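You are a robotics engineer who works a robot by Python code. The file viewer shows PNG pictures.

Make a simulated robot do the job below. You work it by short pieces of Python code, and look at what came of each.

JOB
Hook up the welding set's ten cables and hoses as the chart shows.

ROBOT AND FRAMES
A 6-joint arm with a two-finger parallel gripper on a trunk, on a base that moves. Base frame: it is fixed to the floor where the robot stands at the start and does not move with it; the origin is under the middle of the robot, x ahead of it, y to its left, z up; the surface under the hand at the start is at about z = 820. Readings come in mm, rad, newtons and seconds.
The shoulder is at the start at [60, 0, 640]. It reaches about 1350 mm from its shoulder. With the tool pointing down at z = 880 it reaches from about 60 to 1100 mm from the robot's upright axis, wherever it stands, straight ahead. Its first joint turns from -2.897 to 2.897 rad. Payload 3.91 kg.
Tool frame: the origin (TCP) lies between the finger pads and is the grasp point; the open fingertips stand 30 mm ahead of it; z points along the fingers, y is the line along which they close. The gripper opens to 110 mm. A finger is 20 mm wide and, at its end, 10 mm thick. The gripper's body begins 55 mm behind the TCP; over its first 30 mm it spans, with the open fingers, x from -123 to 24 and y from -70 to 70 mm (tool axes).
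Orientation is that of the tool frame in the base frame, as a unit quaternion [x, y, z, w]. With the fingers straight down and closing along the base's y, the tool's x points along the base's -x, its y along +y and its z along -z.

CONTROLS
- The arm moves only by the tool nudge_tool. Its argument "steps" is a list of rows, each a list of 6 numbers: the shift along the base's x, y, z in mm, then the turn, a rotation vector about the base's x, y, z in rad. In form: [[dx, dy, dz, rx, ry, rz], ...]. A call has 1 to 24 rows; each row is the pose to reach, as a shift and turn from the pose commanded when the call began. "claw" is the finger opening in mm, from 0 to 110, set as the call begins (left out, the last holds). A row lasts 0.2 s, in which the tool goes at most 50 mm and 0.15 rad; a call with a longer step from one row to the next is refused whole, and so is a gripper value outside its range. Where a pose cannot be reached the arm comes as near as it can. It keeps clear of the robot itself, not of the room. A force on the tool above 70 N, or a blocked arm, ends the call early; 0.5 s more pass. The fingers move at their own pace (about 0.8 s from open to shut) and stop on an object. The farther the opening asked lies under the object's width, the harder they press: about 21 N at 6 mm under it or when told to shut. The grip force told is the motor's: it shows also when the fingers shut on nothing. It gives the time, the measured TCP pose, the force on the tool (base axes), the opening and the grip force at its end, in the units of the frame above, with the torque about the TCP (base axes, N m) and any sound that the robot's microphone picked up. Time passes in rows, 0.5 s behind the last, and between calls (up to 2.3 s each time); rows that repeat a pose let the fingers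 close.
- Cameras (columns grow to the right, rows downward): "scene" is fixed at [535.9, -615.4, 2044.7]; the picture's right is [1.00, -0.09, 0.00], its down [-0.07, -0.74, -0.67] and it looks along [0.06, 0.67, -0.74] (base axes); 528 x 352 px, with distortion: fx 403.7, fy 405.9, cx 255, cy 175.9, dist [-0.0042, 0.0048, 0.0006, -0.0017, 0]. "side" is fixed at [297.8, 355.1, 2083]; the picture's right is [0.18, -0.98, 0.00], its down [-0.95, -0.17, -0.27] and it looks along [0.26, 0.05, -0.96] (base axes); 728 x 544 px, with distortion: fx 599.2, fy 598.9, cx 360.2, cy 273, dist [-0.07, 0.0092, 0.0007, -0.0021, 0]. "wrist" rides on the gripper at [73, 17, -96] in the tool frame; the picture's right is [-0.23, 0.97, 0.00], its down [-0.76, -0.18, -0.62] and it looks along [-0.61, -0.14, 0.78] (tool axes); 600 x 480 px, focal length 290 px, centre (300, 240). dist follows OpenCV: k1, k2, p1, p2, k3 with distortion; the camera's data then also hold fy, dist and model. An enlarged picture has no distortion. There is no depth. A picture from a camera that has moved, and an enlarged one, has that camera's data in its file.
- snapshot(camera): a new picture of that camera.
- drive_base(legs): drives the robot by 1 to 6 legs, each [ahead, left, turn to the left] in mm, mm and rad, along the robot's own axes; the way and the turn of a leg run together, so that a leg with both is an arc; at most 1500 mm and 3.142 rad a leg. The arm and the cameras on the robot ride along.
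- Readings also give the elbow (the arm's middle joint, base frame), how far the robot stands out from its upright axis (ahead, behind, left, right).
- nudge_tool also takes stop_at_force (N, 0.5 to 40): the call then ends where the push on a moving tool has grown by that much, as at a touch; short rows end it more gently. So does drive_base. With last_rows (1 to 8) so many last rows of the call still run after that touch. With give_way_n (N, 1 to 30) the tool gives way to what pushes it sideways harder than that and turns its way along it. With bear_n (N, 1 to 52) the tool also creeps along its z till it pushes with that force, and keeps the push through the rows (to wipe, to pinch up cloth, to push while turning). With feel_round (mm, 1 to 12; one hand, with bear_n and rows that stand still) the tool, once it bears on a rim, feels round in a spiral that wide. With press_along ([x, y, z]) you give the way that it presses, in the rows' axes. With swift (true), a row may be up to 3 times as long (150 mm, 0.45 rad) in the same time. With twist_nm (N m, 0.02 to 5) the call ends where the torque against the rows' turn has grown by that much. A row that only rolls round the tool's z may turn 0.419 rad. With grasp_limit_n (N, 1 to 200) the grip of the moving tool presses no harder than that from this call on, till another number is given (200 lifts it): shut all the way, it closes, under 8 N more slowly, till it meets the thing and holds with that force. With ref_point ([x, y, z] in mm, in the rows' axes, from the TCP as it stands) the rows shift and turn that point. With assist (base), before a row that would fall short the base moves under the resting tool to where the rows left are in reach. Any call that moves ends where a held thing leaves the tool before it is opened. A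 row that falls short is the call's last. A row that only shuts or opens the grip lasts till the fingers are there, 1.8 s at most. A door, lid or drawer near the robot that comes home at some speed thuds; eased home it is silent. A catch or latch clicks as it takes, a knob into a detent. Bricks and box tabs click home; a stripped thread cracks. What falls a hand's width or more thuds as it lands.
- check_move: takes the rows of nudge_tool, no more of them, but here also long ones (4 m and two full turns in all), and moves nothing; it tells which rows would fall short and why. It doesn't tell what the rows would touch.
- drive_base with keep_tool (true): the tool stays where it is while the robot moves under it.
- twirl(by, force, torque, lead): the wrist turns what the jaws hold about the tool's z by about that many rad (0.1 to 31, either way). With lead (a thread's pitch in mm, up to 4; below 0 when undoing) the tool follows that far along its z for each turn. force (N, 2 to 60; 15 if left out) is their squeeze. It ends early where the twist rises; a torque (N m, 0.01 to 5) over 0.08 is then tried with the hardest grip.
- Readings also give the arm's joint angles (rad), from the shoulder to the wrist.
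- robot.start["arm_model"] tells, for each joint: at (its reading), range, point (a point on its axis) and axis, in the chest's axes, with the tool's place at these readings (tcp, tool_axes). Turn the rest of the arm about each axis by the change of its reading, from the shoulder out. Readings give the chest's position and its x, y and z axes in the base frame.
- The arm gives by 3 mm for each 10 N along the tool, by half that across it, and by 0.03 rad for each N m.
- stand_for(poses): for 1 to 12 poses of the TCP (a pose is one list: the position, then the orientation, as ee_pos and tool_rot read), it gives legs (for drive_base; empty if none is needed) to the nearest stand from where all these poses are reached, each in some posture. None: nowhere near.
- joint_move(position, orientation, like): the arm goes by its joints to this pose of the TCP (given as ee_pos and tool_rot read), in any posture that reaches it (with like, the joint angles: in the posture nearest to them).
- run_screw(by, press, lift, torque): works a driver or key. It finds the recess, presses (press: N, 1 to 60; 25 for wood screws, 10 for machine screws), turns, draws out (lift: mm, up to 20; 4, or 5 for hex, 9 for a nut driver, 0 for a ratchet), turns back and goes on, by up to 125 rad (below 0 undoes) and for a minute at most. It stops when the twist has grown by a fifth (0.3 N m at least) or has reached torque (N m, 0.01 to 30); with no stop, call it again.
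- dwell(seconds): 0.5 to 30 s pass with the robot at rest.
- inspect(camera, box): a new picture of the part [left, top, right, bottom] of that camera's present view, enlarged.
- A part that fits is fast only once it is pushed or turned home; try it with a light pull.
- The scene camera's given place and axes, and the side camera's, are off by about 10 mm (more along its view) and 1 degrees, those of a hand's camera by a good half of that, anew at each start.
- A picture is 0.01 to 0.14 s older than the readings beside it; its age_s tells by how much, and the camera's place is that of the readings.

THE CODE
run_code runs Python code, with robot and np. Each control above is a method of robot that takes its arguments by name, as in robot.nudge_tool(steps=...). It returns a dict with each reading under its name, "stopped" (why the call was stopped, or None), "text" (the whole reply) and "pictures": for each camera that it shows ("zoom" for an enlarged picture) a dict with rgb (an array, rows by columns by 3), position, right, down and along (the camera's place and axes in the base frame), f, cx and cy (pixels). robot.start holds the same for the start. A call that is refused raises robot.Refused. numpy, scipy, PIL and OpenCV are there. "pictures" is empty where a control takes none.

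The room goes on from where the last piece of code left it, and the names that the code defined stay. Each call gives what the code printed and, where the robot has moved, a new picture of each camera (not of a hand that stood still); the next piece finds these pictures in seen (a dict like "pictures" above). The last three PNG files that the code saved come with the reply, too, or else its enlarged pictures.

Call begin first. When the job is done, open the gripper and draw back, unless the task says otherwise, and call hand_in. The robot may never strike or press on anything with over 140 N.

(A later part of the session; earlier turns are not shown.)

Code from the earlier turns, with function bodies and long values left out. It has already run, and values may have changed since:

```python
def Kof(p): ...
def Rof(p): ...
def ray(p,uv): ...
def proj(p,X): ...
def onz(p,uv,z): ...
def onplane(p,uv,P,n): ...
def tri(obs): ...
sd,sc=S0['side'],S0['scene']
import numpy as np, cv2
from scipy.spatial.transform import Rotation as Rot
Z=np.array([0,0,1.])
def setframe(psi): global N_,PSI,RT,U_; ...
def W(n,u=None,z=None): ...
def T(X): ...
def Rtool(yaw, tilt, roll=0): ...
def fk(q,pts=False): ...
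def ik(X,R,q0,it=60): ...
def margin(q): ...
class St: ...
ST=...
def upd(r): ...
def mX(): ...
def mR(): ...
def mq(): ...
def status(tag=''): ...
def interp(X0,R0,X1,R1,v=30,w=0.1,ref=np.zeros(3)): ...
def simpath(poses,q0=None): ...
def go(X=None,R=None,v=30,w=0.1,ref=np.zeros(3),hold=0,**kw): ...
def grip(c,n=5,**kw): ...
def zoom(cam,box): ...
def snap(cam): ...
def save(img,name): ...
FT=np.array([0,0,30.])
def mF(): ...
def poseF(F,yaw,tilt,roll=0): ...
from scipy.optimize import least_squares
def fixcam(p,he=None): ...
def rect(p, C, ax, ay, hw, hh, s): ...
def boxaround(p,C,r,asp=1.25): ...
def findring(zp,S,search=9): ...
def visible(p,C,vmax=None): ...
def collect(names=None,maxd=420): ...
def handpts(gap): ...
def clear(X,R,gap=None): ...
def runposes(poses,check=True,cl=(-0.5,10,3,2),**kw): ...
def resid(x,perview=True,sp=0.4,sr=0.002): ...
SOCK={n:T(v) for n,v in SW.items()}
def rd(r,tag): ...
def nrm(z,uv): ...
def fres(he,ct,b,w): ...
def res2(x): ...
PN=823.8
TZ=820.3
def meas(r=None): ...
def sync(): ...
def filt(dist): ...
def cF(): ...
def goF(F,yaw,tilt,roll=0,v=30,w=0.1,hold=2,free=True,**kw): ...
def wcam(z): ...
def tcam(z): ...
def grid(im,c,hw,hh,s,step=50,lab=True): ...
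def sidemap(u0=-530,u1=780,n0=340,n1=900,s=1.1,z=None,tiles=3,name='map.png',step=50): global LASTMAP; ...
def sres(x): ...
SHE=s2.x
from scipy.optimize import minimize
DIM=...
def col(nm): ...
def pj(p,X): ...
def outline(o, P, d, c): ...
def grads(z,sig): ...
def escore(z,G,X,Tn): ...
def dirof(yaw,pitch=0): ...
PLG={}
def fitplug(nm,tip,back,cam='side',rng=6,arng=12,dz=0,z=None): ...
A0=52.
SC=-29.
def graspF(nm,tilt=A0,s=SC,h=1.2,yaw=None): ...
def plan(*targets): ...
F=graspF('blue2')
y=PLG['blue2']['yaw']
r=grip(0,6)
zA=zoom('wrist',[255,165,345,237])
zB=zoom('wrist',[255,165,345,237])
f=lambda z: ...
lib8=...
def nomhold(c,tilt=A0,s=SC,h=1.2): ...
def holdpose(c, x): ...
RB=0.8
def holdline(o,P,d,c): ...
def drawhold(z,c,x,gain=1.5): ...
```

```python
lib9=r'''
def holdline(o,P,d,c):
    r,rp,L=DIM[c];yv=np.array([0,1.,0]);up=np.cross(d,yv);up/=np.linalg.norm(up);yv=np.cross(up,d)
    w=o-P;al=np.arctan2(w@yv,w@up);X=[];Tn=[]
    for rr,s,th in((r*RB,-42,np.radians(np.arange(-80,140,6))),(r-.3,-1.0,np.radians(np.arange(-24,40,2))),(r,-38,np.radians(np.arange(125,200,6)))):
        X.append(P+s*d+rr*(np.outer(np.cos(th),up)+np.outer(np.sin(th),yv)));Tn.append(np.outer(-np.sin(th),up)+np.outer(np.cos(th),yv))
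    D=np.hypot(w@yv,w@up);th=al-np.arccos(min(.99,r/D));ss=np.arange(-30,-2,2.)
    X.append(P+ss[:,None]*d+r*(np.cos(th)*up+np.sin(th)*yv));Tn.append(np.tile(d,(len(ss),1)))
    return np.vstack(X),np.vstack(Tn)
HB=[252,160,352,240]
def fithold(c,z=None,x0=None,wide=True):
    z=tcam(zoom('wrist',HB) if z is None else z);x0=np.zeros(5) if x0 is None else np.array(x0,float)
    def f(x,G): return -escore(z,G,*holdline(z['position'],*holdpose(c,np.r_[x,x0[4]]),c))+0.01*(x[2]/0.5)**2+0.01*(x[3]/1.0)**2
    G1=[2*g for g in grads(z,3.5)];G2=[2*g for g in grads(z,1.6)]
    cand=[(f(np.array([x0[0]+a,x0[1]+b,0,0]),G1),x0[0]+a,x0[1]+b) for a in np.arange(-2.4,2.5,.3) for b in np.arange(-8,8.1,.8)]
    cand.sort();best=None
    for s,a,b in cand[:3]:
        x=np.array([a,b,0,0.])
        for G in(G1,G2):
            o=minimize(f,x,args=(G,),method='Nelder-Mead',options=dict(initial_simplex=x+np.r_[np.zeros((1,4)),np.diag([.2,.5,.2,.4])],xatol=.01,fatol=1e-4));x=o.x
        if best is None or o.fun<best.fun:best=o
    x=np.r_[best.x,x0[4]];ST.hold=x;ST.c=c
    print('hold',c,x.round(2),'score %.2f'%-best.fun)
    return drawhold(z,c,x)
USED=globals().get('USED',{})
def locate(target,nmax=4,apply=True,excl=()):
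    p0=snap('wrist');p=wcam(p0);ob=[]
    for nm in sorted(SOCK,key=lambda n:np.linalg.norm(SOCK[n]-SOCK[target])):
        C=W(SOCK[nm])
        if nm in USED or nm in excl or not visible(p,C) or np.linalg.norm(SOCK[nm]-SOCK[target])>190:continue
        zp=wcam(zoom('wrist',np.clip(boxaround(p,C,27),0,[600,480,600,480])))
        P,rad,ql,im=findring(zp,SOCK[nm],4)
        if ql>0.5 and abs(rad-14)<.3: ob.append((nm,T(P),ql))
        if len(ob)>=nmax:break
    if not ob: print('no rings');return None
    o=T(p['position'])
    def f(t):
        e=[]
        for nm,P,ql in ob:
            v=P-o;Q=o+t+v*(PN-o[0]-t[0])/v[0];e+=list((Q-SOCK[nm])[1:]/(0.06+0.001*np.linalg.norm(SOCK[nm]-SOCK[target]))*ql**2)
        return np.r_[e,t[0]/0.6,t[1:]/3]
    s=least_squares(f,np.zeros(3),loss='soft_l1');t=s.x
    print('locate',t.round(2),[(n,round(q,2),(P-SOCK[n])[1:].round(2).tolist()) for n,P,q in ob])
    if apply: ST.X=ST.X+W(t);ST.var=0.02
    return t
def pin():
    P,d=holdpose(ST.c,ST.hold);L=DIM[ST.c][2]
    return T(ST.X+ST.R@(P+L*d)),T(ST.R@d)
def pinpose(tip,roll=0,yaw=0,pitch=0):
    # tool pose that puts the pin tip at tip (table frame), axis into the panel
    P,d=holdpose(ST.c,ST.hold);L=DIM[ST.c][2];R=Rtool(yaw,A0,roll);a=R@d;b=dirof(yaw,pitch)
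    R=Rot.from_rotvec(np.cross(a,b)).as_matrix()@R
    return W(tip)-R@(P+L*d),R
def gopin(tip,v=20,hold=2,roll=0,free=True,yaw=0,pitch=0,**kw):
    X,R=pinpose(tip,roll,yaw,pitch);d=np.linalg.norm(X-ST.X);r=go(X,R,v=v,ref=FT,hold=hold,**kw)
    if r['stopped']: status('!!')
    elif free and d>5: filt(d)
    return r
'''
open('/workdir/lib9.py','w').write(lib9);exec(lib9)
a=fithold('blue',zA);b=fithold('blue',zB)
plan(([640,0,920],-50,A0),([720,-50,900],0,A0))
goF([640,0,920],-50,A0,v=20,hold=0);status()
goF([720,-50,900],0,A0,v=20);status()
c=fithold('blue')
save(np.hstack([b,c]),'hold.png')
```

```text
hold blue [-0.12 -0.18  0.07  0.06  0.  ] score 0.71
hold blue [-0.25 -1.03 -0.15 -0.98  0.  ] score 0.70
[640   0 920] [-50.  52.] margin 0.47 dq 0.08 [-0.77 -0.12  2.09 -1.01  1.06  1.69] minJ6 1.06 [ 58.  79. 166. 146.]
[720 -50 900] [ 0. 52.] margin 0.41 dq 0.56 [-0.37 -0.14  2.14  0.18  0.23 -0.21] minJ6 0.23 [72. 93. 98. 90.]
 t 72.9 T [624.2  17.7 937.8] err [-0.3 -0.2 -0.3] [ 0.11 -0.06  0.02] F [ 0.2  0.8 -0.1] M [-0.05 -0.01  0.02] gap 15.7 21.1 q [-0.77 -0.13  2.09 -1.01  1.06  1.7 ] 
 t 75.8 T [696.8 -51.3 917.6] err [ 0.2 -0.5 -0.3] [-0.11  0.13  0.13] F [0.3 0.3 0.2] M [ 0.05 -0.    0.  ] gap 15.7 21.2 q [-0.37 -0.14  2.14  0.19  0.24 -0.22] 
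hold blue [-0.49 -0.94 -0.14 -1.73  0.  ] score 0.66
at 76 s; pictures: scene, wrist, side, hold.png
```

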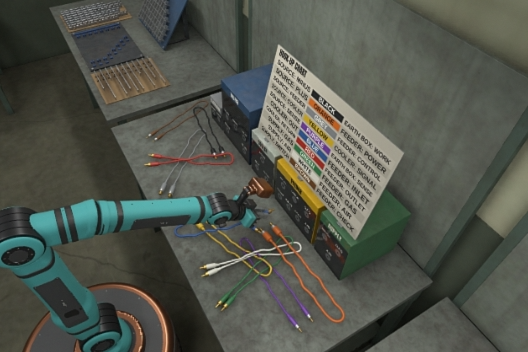

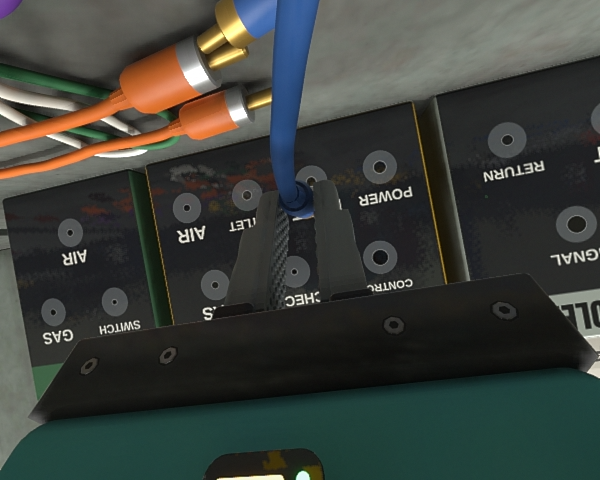

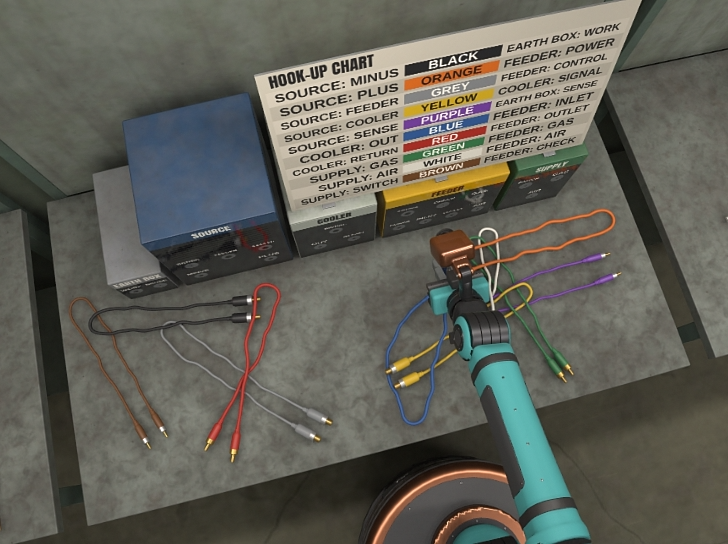

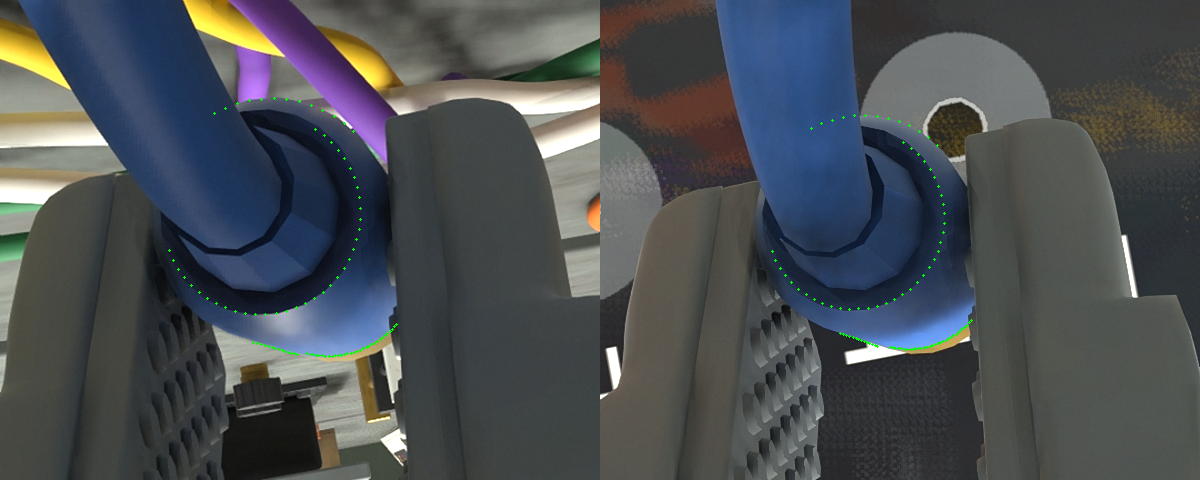

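```python
lib10=r'''
def holdline(o,P,d,c):
    r,rp,L=DIM[c];yv=np.array([0,1.,0]);up=np.cross(d,yv);up/=np.linalg.norm(up);yv=np.cross(up,d)
    w=o-P;al=np.arctan2(w@yv,w@up);X=[];Tn=[]
    for rr,s,th in((r*RB,-42,np.radians(np.arange(-80,140,6))),(r-.15,-1.0,np.radians(np.arange(-12,44,2.5))),(r-.15,-10.0,np.radians(np.arange(-12,44,2.5))),(r,-38,np.radians(np.arange(125,200,6)))):
        X.append(P+s*d+rr*(np.outer(np.cos(th),up)+np.outer(np.sin(th),yv)));Tn.append(np.outer(-np.sin(th),up)+np.outer(np.cos(th),yv))
    D=np.hypot(w@yv,w@up);th=al-np.arccos(min(.99,r/D));ss=np.arange(-30,-2,2.)
    X.append(P+ss[:,None]*d+r*(np.cos(th)*up+np.sin(th)*yv));Tn.append(np.tile(d,(len(ss),1)))
    return np.vstack(X),np.vstack(Tn)
HB=[268,172,330,228]
def fithold(c,z=None,x0=None):
    z=tcam(zoom('wrist',HB) if z is None else z);x0=np.zeros(5) if x0 is None else np.array(x0,float);k=z['f']/1740
    def f(x,G): return -escore(z,G,*holdline(z['position'],*holdpose(c,np.r_[x,x0[4]]),c))+0.01*(x[2]/0.3)**2+0.01*(x[3]/0.4)**2
    G1=[2*g for g in grads(z,2.0*k)];G2=[2*g for g in grads(z,1.2*k)]
    cand=[(f(np.array([x0[0]+a,x0[1]+b,0,0]),G1),x0[0]+a,x0[1]+b) for a in np.arange(-2.4,2.5,.2) for b in np.arange(-7,7.1,.5)]
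    cand.sort();best=None
    for s,a,b in cand[:4]:
        x=np.array([a,b,0,0.])
        for G in(G1,G2):
            o=minimize(f,x,args=(G,),method='Nelder-Mead',options=dict(initial_simplex=x+np.r_[np.zeros((1,4)),np.diag([.15,.3,.1,.2])],xatol=.01,fatol=1e-4));x=o.x
        if best is None or o.fun<best.fun:best=o
    x=np.r_[best.x,x0[4]];ST.hold=x;ST.c=c
    print('hold',c,x.round(2),'score %.2f'%-best.fun)
    return drawhold(z,c,x)
'''
open('/workdir/lib10.py','w').write(lib10);exec(lib10)
a=fithold('blue',zA);b=fithold('blue',zB);c=fithold('blue')
S_=SOCK['fINLET']
gopin(S_+[-20,0,8]);status();locate('fINLET')
gopin(S_+[-6,0,0],v=8,hold=3,cl=(20,20,3,2));status();locate('fINLET');c=fithold('blue');print(pin()[0]-S_,pin()[1])
save(c,'hold.png')
```

```text
hold blue [-0.14 -0.37  0.06 -0.02  0.  ] score 0.69
hold blue [-0.14 -0.42  0.08 -0.1   0.  ] score 0.61
hold blue [-0.29 -0.27  0.17 -0.31  0.  ] score 0.58
 t 78.0 T [742.5 -48.7 897.8] err [0.7 0.9 0.1] [ 0.13  0.08 -0.  ] F [-0.3  0.3  0. ] M [-0.01 -0.03 -0.03] gap 15.7 20.7 q [-0.38 -0.05  2.1   0.23  0.19 -0.25] 
locate [0.34 0.41 0.56] [('fOUTLET', 1.0, [-0.54, -0.51]), ('fPOWER', 1.0, [-0.37, -0.73]), ('fAIR', 1.0, [-0.64, -0.38]), ('cRETURN', 1.0, [-0.08, -0.89])]
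 t 80.0 T [754.4 -50.3 890.2] err [-0.7  0.   0.6] [ 0.13  0.08 -0.  ] F [-0.2  0.4 -0.3] M [ 0.    0.   -0.04] gap 15.7 20.9 q [-0.37 -0.03  2.09  0.25  0.18 -0.28] 
locate [ 0.11 -0.26  0.9 ] [('fOUTLET', 0.92, [0.23, -0.76]), ('fPOWER', 1.0, [0.25, -1.02]), ('fAIR', 1.0, [0.19, -0.68]), ('cRETURN', 1.0, [0.42, -1.22])]
hold blue [-0.33 -0.43  0.19 -0.26  0.  ] score 0.60
[-6.03  -0.175  0.755] [ 1.     0.001 -0.004]
at 81 s; pictures: scene, wrist, side, hold.png
```

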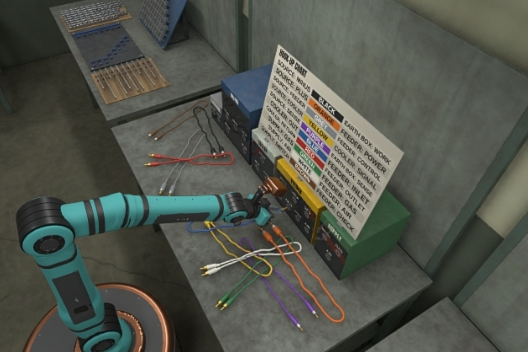

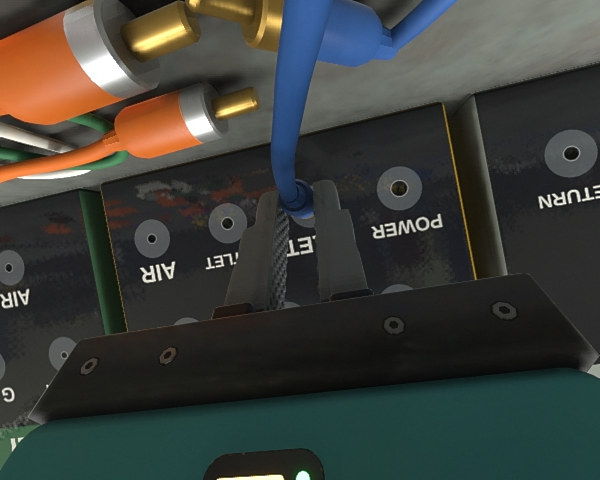

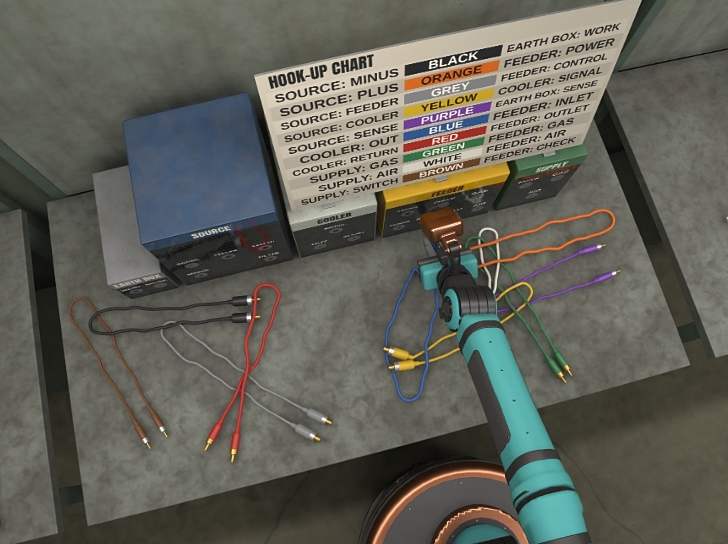

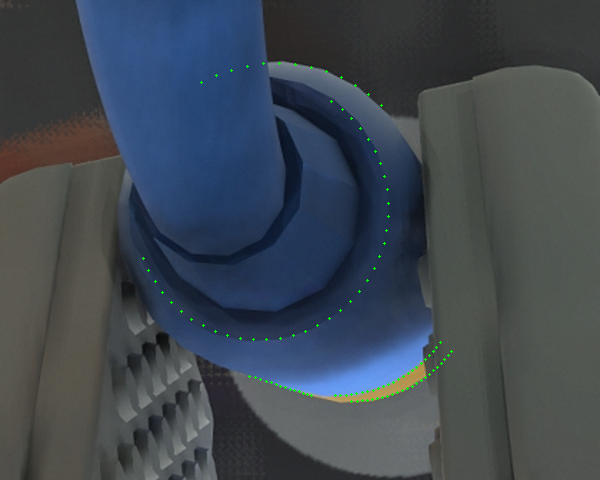

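```python
gopin(S_+[-3,0,0],v=3,hold=3,free=False,cl=(20,20,3,2));locate('fINLET');print(pin()[0]-S_,pin()[1])
def depth():
    P,d=holdpose(ST.c,ST.hold);L=DIM[ST.c][2]
    return (T(meas()+mR()@(P+L*d))-S_).round(1)
gopin(S_+[-2,0,0],v=3,hold=2,free=False,cl=(20,20,3,2));status()
r=gopin(S_+[8,0,0],v=1,hold=2,free=False,cl=(20,20,3,2),stop_at_force=6);status();print(depth());print(r['text'])
save(fithold('blue'),'hold.png')
```

```text
locate [-0.37  0.49 -1.08] [('fOUTLET', 0.96, [-0.32, 1.06]), ('fPOWER', 1.0, [-0.59, 1.18]), ('fAIR', 1.0, [-0.23, 1.03]), ('cRETURN', 0.9, [-0.77, 1.23])]
[-3.372  0.495 -1.081] [ 1. -0. -0.]
 t 84.0 T [758.6 -50.7 889.9] err [-0.6 -0.3  0.4] [-0.09 -0.15 -0.05] F [-0.   0.4 -0.8] M [ 0.   -0.02 -0.02] gap 15.7 20.8 q [-0.38 -0.02  2.08  0.24  0.17 -0.27] 
 t 86.7 T [767.  -50.4 888.8] err [-2.1 -0.1 -0.7] [-0.01  0.2   0.21] F [-3.7  1.7 -0.9] M [0.05 0.06 0.05] gap 15.7 20.6 q [-0.38 -0.    2.06  0.24  0.17 -0.28] 
[ 5.8  0.1 -1. ]
clock: 86.7
ee_pos: [720.2, 268.7, 888.8]
tool_rot: [-0.192, 0.877, 0.094, 0.43]
wrist_force: [-4.1, 0.0, -0.9]
mean force: [-3.89, -0.39, -0.71]
moment: [0.02, 0.08, 0.05]
finger_gap: 15.7
gripper_force: 20.6
joint angles: [-0.375, -0.003, 0.0, 2.065, 0.244, 0.171, -0.276]
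elbow: [100.2, 17.9, 1232.0]
joints allow a turn about the tool's z of: [3.316, -2.793]
robot x, y, heading: [0.7, 0.3, -0.004]
stands out: [772.0, 305.0, 322.0, 305.0]
chest position: [61.4, 0.3, 639.5]
chest axes: [[1.0, 0.0, -0.0026], [0.0, 1.0, -0.0008], [0.0026, 0.0008, 1.0]]
hold blue [-0.32 -0.44  0.19 -0.24  0.  ] score 0.61
at 87 s; pictures: scene, wrist, side, hold.png
```

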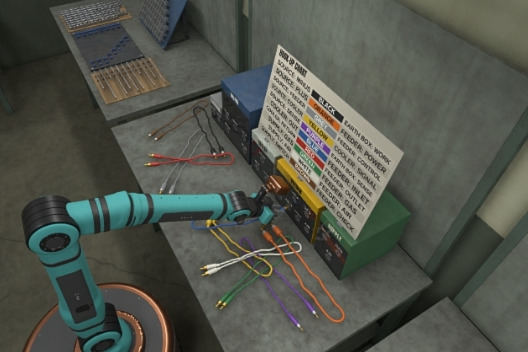

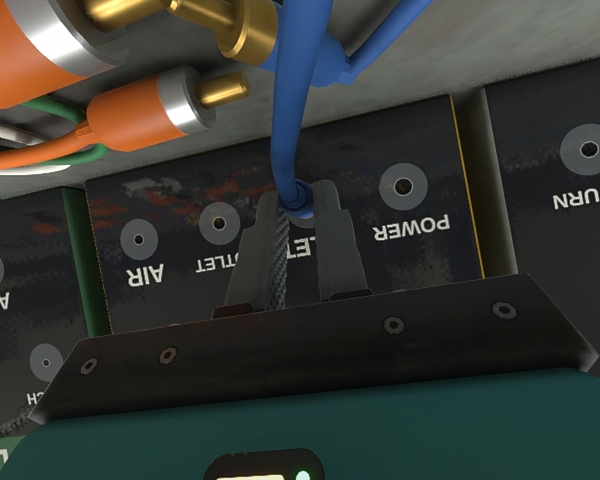

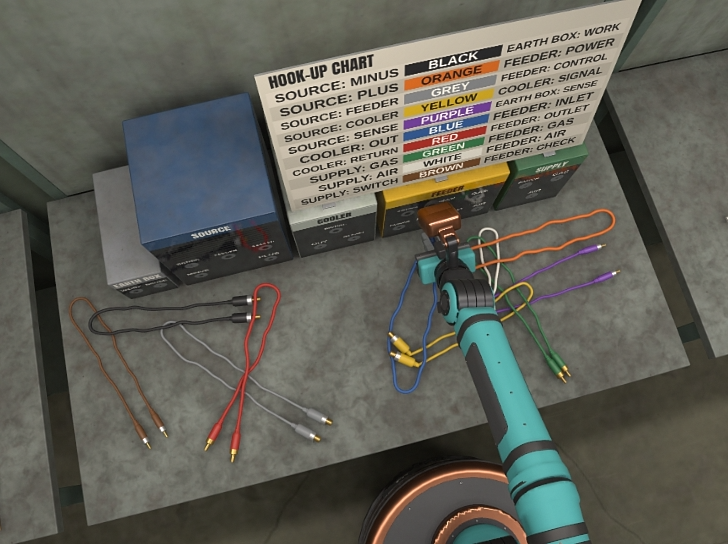

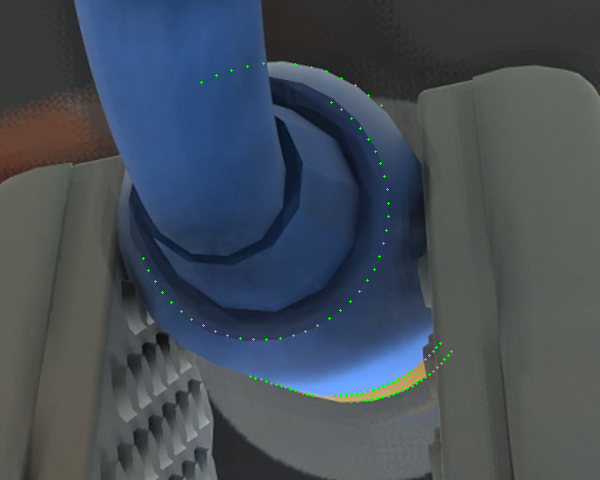

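```python
for k in range(7):
    r=go(ST.X+N_*2,v=1,hold=2,cl=(20,20,3,1));status();print('   depth',depth(),'cmd',(pin()[0]-S_).round(1),T(r.get('mean force',r['wrist_force'])))
    extra=[l for l in r['text'].split('\n') if l.split(':')[0] not in ('clock','ee_pos','tool_rot','wrist_force','mean force','moment','finger_gap','gripper_force','joint angles','elbow',"joints allow a turn about the tool's z of",'robot x, y, heading','stands out','chest position','chest axes')]
    print('   ',extra)
    if r['stopped'] or T(r['wrist_force'])[0]<-16:break
zp=fixcam(zoom('side',boxaround(fixcam(sd,SHE),W(S_),70,728/544)),SHE)
zoom('scene',[245,185,305,225]);
```

```text
t 87.6 T [769.5 -50.5 889.1] err [-1.6 -0.1 -0.4] [-0.11  0.01  0.04] F [-4.1  1.9  0. ] M [0.04 0.12 0.11] gap 15.7 21.3 q [-0.38  0.    2.06  0.25  0.17 -0.28] 
   depth [ 8.4 -0.1 -0.4] cmd [10.  0.  0.] [-3.581  1.765 -0.89 ]
    []
 t 88.6 T [770.4 -50.6 888.7] err [-2.8 -0.3 -0.8] [-0.11  0.22  0.16] F [-6.6  0.9 -0.9] M [0.03 0.15 0.07] gap 15.7 20.9 q [-0.38  0.    2.06  0.24  0.18 -0.27] 
   depth [ 9.1 -0.1 -1.1] cmd [12.  0.  0.] [-6.252  1.727 -1.2  ]
    []
 t 89.5 T [771.9 -49.9 888.9] err [-3.3  0.5 -0.6] [-0.03  0.36  0.05] F [-10.    1.6  -1.9] M [-0.01  0.25  0.03] gap 15.7 21.0 q [-0.38  0.    2.05  0.23  0.18 -0.26] 
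   depth [10.6  0.5 -1. ] cmd [14.  0.  0.] [-9.324  0.993 -1.44 ]
    []
 t 90.4 T [772.7 -49.8 889.1] err [-4.5  0.6 -0.4] [-0.36  0.53  0.26] F [-13.3   2.1  -2.4] M [0.03 0.37 0.1 ] gap 15.7 20.9 q [-0.38  0.01  2.05  0.22  0.18 -0.26] 
   depth [11.3  0.7 -1. ] cmd [16.  0.  0.] [-12.701   1.821  -2.38 ]
    []
 t 91.3 T [775.7 -49.9 889.8] err [-3.5  0.4  0.3] [-0.31  0.52  0.16] F [-9.7  0.9 -2.2] M [0.02 0.34 0.06] gap 15.7 20.9 q [-0.38  0.01  2.05  0.22  0.18 -0.25] 
   >> heard: snap
   depth [14.3  0.5 -0.3] cmd [18.  0.  0.] [-10.055   1.486  -2.46 ]
    ['heard: snap']
 t 92.2 T [777.  -49.  889.5] err [-4.2  1.4 -0. ] [-0.29  0.62  0.42] F [-13.1   3.   -0.4] M [0.03 0.28 0.1 ] gap 15.7 20.7 q [-0.38  0.01  2.04  0.22  0.18 -0.26] 
   depth [15.6  1.7 -0.7] cmd [20.  0.  0.] [-13.331   2.225  -1.6  ]
    []
 t 93.1 T [777.1 -49.  889.8] err [-6.1  1.3  0.3] [-0.26  0.77  0.16] F [-17.5   2.2  -3.3] M [0.02 0.39 0.04] gap 15.7 21.1 q [-0.38  0.01  2.04  0.21  0.19 -0.25] 
   depth [15.7  1.4 -0.6] cmd [22.  0.  0.] [-17.991   2.03   -2.83 ]
    []
at 93 s; pictures: scene, wrist, side, 327_zoom.png, 328_zoom.png
```

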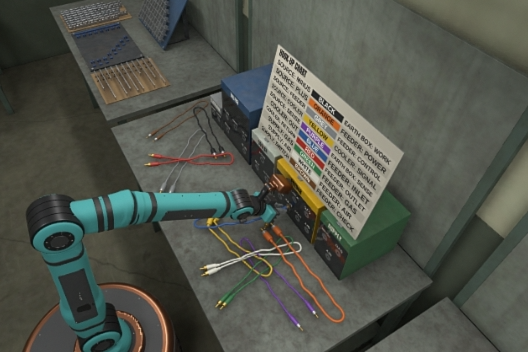

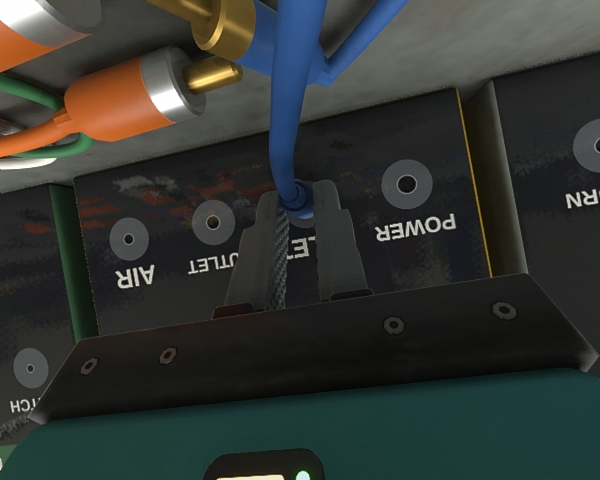

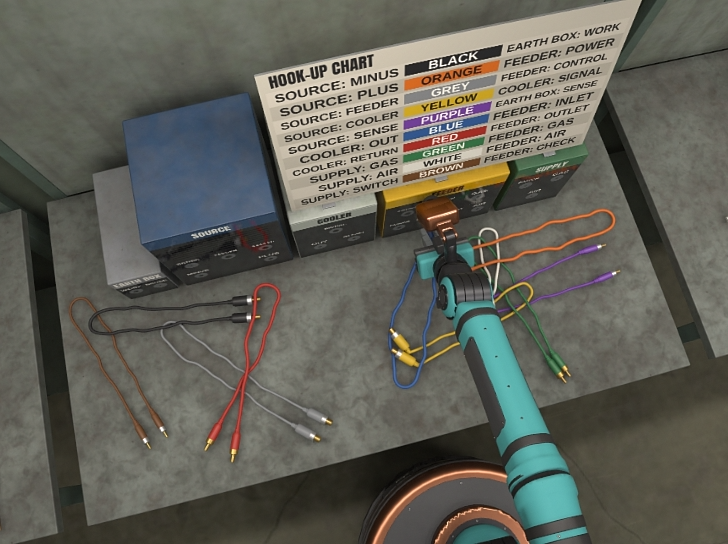

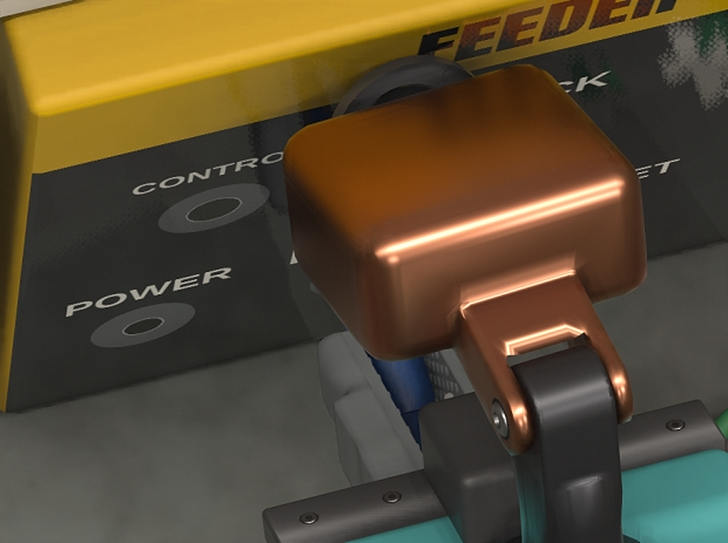

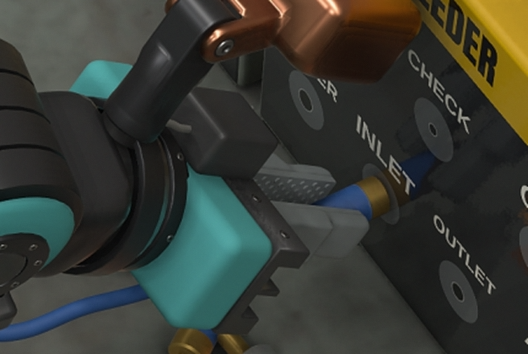

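```python
def Fm(): return T(ST.r.get('mean force',ST.r['wrist_force']))
for d in (-5,-1.5,-1.5):
    r=go(ST.X+N_*d,v=2,hold=2,cl=(20,20,3,-3));print('depth',depth(),'cmd',(pin()[0]-S_).round(1),Fm(),[l for l in r['text'].split('\n') if 'heard' in l])
r=go(ST.X+N_*2,v=2,hold=2,cl=(20,20,3,-3));print('depth',depth(),Fm())
grip(29,4);status()
USED['fINLET']='blue'
go(ST.X+W(-12,0,30),v=8,cl=(20,20,3,-3));status()
goF([700,-30,960],0,40,v=25);status()
zoom('scene',[245,185,305,225]);
goF([560,-330,1100],-10,30,v=40);status()
sidemap();
```

```text
depth [15.7  1.4 -0.5] cmd [17.  0.  0.] [-5.379  1.181 -0.3  ] []
depth [15.7  1.5 -0.5] cmd [15.5  0.   0. ] [ 2.018  0.342 -1.15 ] []
depth [16.1  1.1 -0.3] cmd [14.  0.  0.] [ 6.758  0.227 -0.74 ] []
depth [16.2  1.  -0.2] [ 1.556  0.923 -1.54 ]
 t 97.5 T [776.4 -50.4 889.1] err [-0.8 -0.  -0.4] [-0.34  0.16  0.05] F [-0.4 -0.8  0.2] M [0.05 0.01 0.02] gap 28.7 0.2 q [-0.38  0.01  2.05  0.22  0.17 -0.26] 
 t 98.9 T [763.9 -51.3 918.6] err [-1.3 -1.  -0.9] [-0.34  0.16  0.05] F [ 0.   0.5 -0.3] M [ 0.05 -0.    0.02] gap 28.7 0.0 q [-0.38 -0.03  2.03  0.17  0.22 -0.21] 
 t 100.4 T [679.6 -28.8 983.1] err [-0.6  0.7  0.1] [-0.29  0.    0.04] F [-0.3  0.  -0.2] M [0.01 0.02 0.  ] gap 28.7 0.0 q [-0.42 -0.16  1.98  0.    0.62 -0.01] 
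 t 103.1 T [ 543.8 -328.1 1127.9] err [-0.5 -0.3  0.7] [ 0.03  0.06 -0.04] F [-0.1  0.9  0.8] M [-0.01  0.    0.  ] gap 28.7 0.2 q [ 0.21 -0.19  1.7   0.24  1.16 -0.5 ]
at 103 s; pictures: scene, wrist, side, map.png
```

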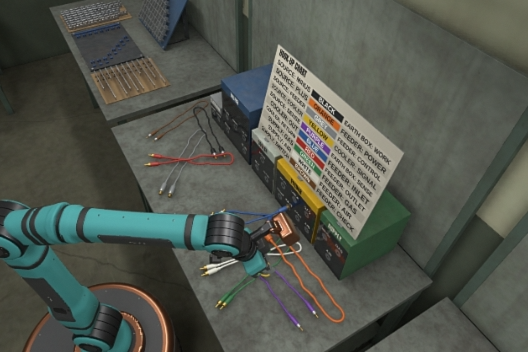

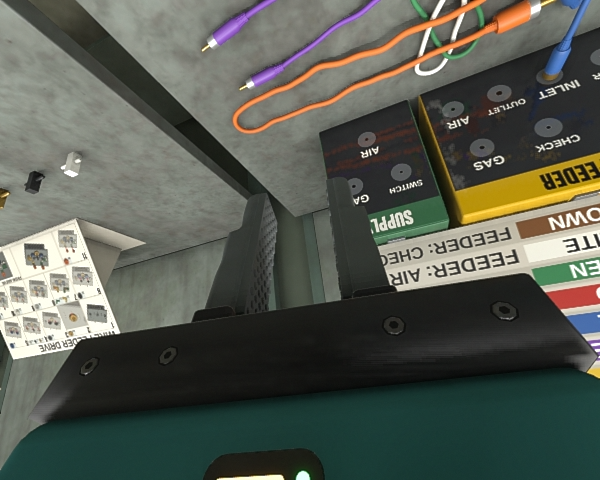

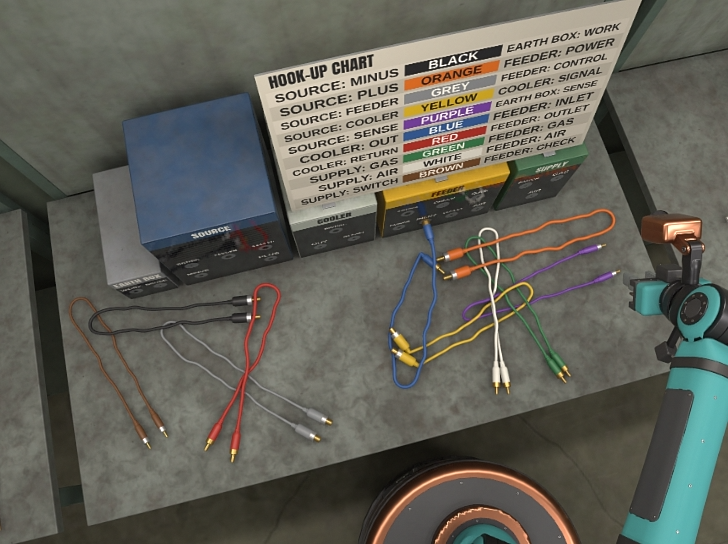

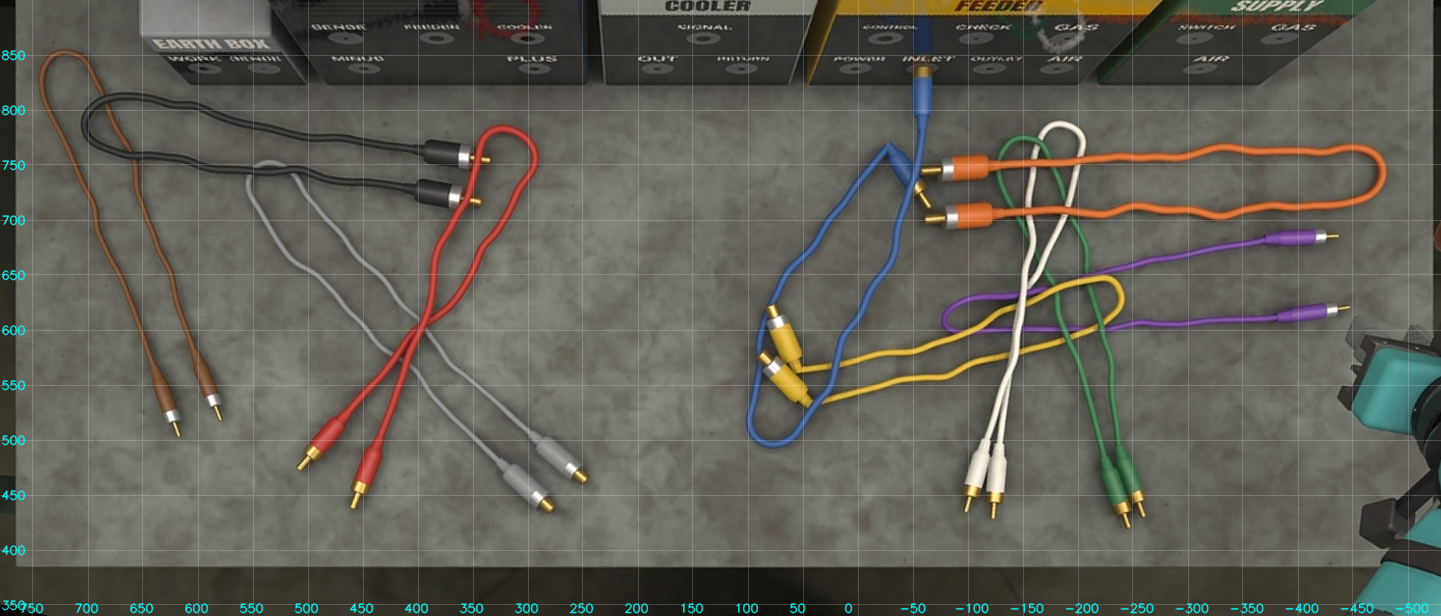

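```python
sidemap(-150,250,470,850,s=2.6,tiles=1,step=25,z=TZ+4);
zoom('scene',[185,175,305,265]);
```

```text
at 103 s; pictures: map.png
```

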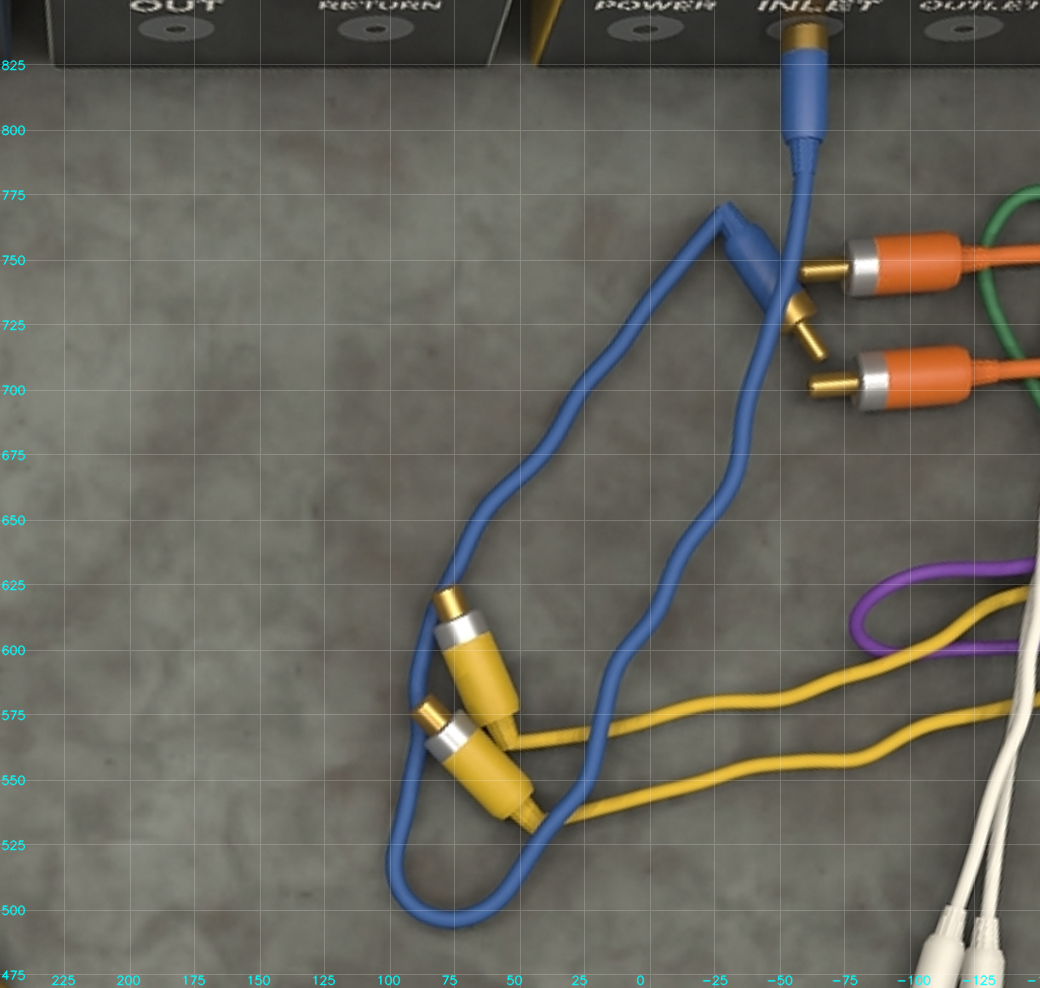

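```python
lib11=r'''
def Fm(): return T(ST.r.get('mean force',ST.r['wrist_force']))
def touchdown(F,yaw,tilt,up=0.8,roll=0):
    # F: expected pose with the lowest corner on the table
    goF(np.array(F)+[0,0,4],yaw,tilt,roll,v=12,hold=2)
    if ST.r['stopped']: return None
    r=go(ST.X-Z*7,v=1.0,stop_at_force=2.5,cl=(-5,6,3,2));h=clear(ST.X,ST.R)[0]
    print('touch',r['stopped'] is not None,'corner height %.1f'%h,T(r['wrist_force']).round(1))
    go(ST.X+Z*up,hold=1,cl=(-5,6,3,2));return h
def park(side=-1):
    F=cF()
    if F[2]<1000: goF([min(F[0],650),F[1],1020],*curyt(),v=40,hold=0)
    if side<0: goF([540,-400,1120],-20,20,v=45,w=0.13,hold=1)
    else: goF([400,720,1150],40,20,v=45,w=0.13,hold=1)
def curyt():
    y=T(ST.R[:,1]);yaw=np.degrees(np.arctan2(-y[0],y[1]));z=T(ST.R[:,2]);f=np.array([np.cos(np.radians(yaw)),np.sin(np.radians(yaw)),0])
    return yaw,np.degrees(np.arctan2(z@f,-z[2]))
'''
open('/workdir/lib11.py','w').write(lib11);exec(lib11)
print(curyt())
F=np.array([704,22.5,TZ+0.7])
plan(([660,22,1000],-50,4),(F+[0,0,60],-50,4),(F,-50,4))
goF([660,22,1000],-50,4,v=45,hold=0,claw=22);goF(F+[0,0,40],-50,4,v=25);status()
touchdown(F,-50,4,0.8);status()
grip(0,5,cl=(-5,6,3,2));status()
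zoom('wrist',[230,130,370,242]);
```

```text
(np.float64(-10.027047760631666), np.float64(29.95831060848806))
[ 660   22 1000] [-50   4] margin 0.56 dq 0.13 [-0.52  0.    1.65 -0.06  1.45  0.98] minJ6 1.16 [179. 260. 136.  61.]
[704.  22. 881.] [-50   4] margin 0.60 dq 0.04 [-0.52  0.1   1.76 -0.06  1.25  0.98] minJ6 1.25 [ 60. 141.  92.  17.]
[704.  22. 821.] [-50   4] margin 0.73 dq 0.05 [-0.52  0.12  1.84 -0.06  1.14  0.99] minJ6 1.14 [ 0. 81. 92. 17.]
 t 108.1 T [702.8  24.4 890.7] err [ 0.1  0.1 -0.1] [-0.01  0.01 -0.01] F [0.9 0.  0.6] M [-0.03  0.03  0.  ] gap 21.7 0.1 q [-0.52  0.1   1.79 -0.06  1.21  0.99] 
touch True corner height -0.8 [ 1.  -0.   1.2]
 t 111.5 T [701.9  24.6 850.5] err [-0.3  0.  -0.4] [0. 0. 0.] F [0.7 0.6 0.3] M [ 0.04  0.   -0.03] gap 21.7 0.0 q [-0.52  0.12  1.85 -0.06  1.14  0.99] 
 t 112.9 T [702.   25.  852.2] err [-0.2  0.4  1.3] [0.14 0.19 0.14] F [-0.4 -0.2 -0.3] M [0.   0.   0.03] gap 6.2 21.4 q [-0.52  0.12  1.84 -0.06  1.14  0.99]
at 113 s; pictures: scene, wrist, side, 351_zoom.png
```

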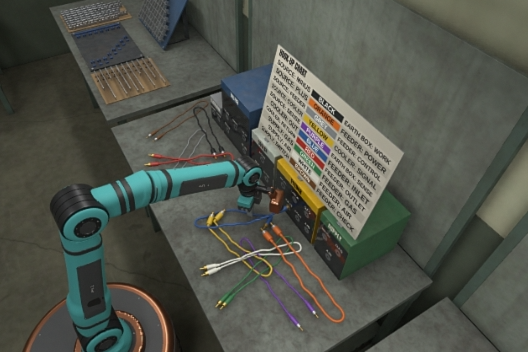

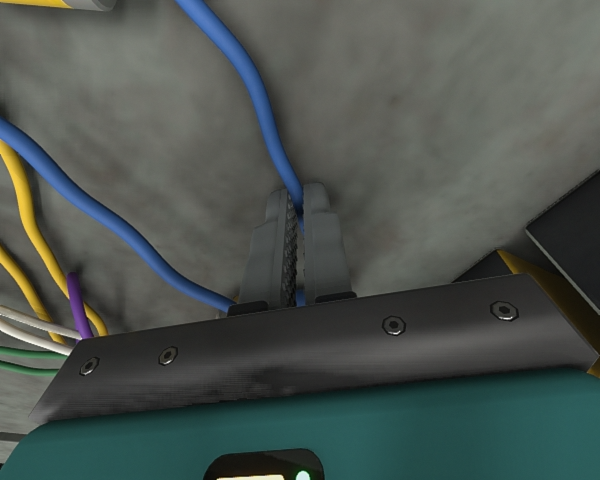

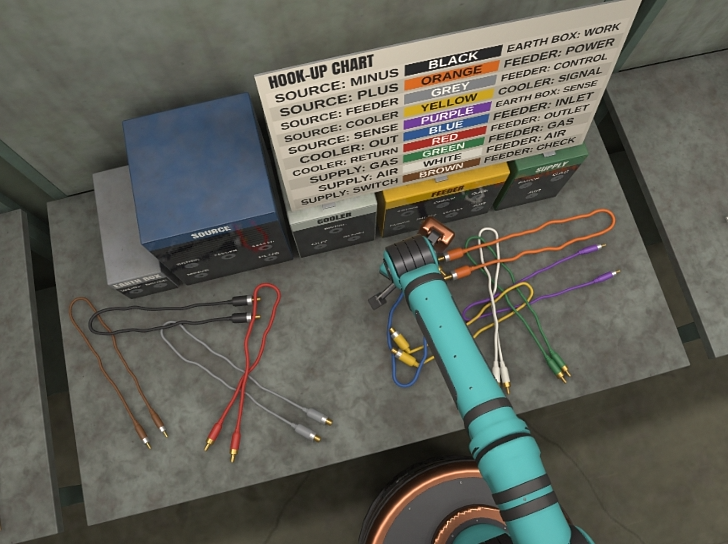

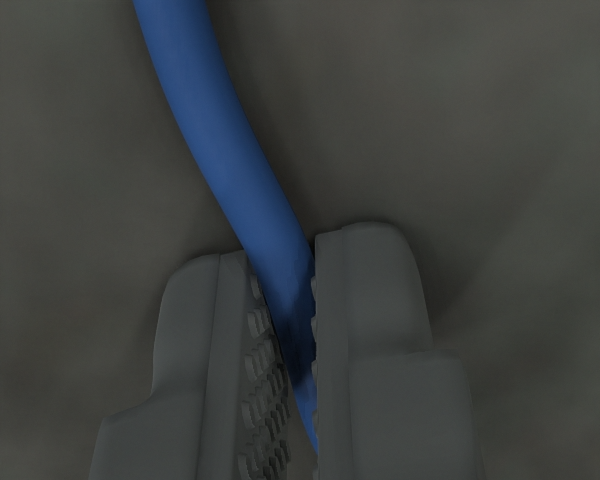

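```python
goF([690,80,TZ+8],-50,4,v=10,hold=0);status()
goF([635,200,TZ+6],-30,4,v=10);status()
zoom('scene',[165,155,305,248]);
```

```text
t 114.6 T [689.2  81.5 858.1] err [ 0.2 -0.  -0.1] [-0.07  0.05  0.06] F [-0.3 -0.3 -0.8] M [0.   0.   0.02] gap 6.2 21.4 q [-0.61  0.1   1.84 -0.07  1.16  1.08] 
 t 118.0 T [634.1 200.5 857.3] err [ 0.4 -0.2  0.4] [ 0.14  0.15 -0.11] F [-0.3 -0.1 -0.2] M [-0.03  0.03  0.05] gap 6.2 21.7 q [-0.81  0.07  1.89 -0.06  1.14  0.94]
at 118 s; pictures: scene, wrist, side, 355_zoom.png
```

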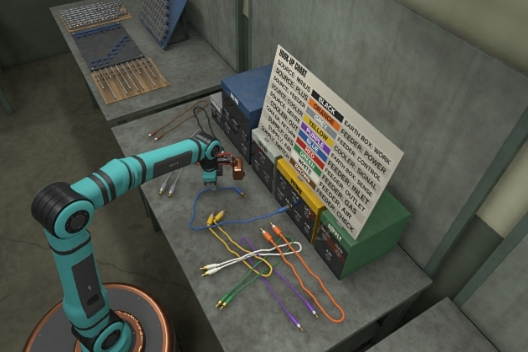

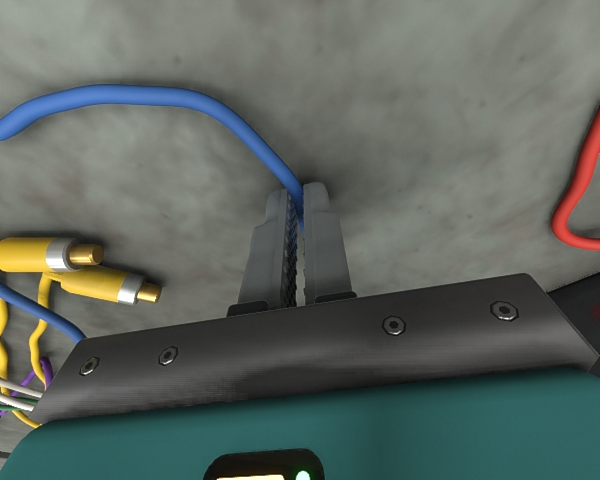

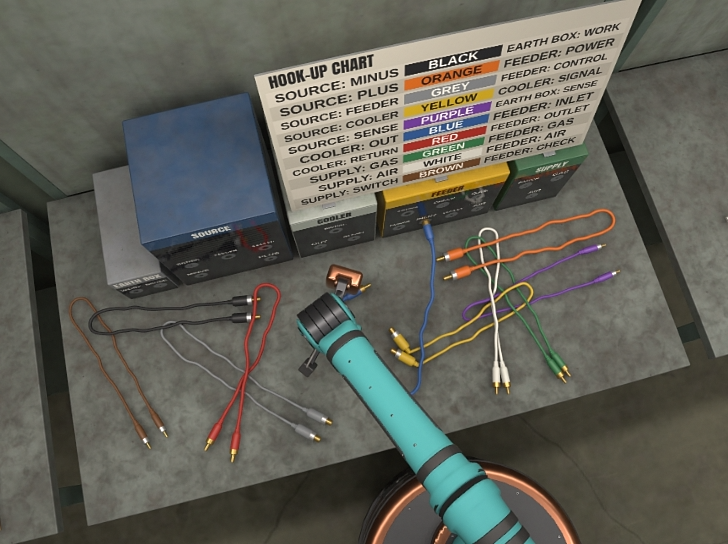

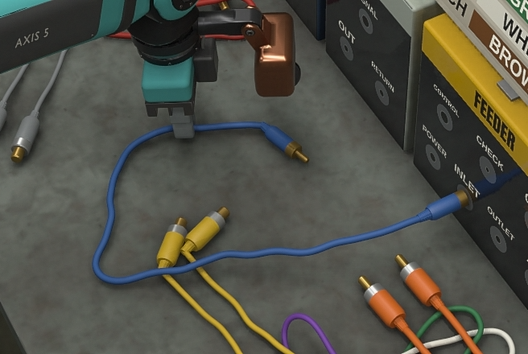

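```python
lib12=r'''
def wristmap(c,hw=120,hh=100,s=4,z=None,step=25,name='wmap.png'):
    z=TZ+8 if z is None else z
    p=wcam(snap('wrist'));uv=proj(p,np.array([W(c[0]+a*hh,c[1]+b*hw,z) for a in(-1,1) for b in(-1,1)]))
    b=np.clip([uv[:,0].min(),uv[:,1].min(),uv[:,0].max(),uv[:,1].max()],0,[600,330,600,330])
    zp=wcam(zoom('wrist',b));im=grid(rect(zp,W(c[0],c[1],z),-U_,-N_,hw,hh,s),c,hw,hh,s,step)
    if name:save(im,name)
    return im
'''
open('/workdir/lib12.py','w').write(lib12);exec(lib12)
goF([635,200,TZ+2],-30,4,v=10,hold=0);grip(30,3)
goF([635,200,TZ+60],-30,4,v=25,hold=0)
goF([670,170,TZ+160],-60,10,v=30);status()
wristmap((690,150));
```

```text
t 123.2 T [ 667.5  176.4 1009.1] err [ 0.1  0.8 -0.3] [ 0.04 -0.04 -0.06] F [0.6 0.1 0.8] M [ 0.01 -0.    0.03] gap 29.8 0.0 q [-0.79  0.07  1.61 -0.18  1.43  1.44]
at 123 s; pictures: scene, wrist, side, wmap.png
```

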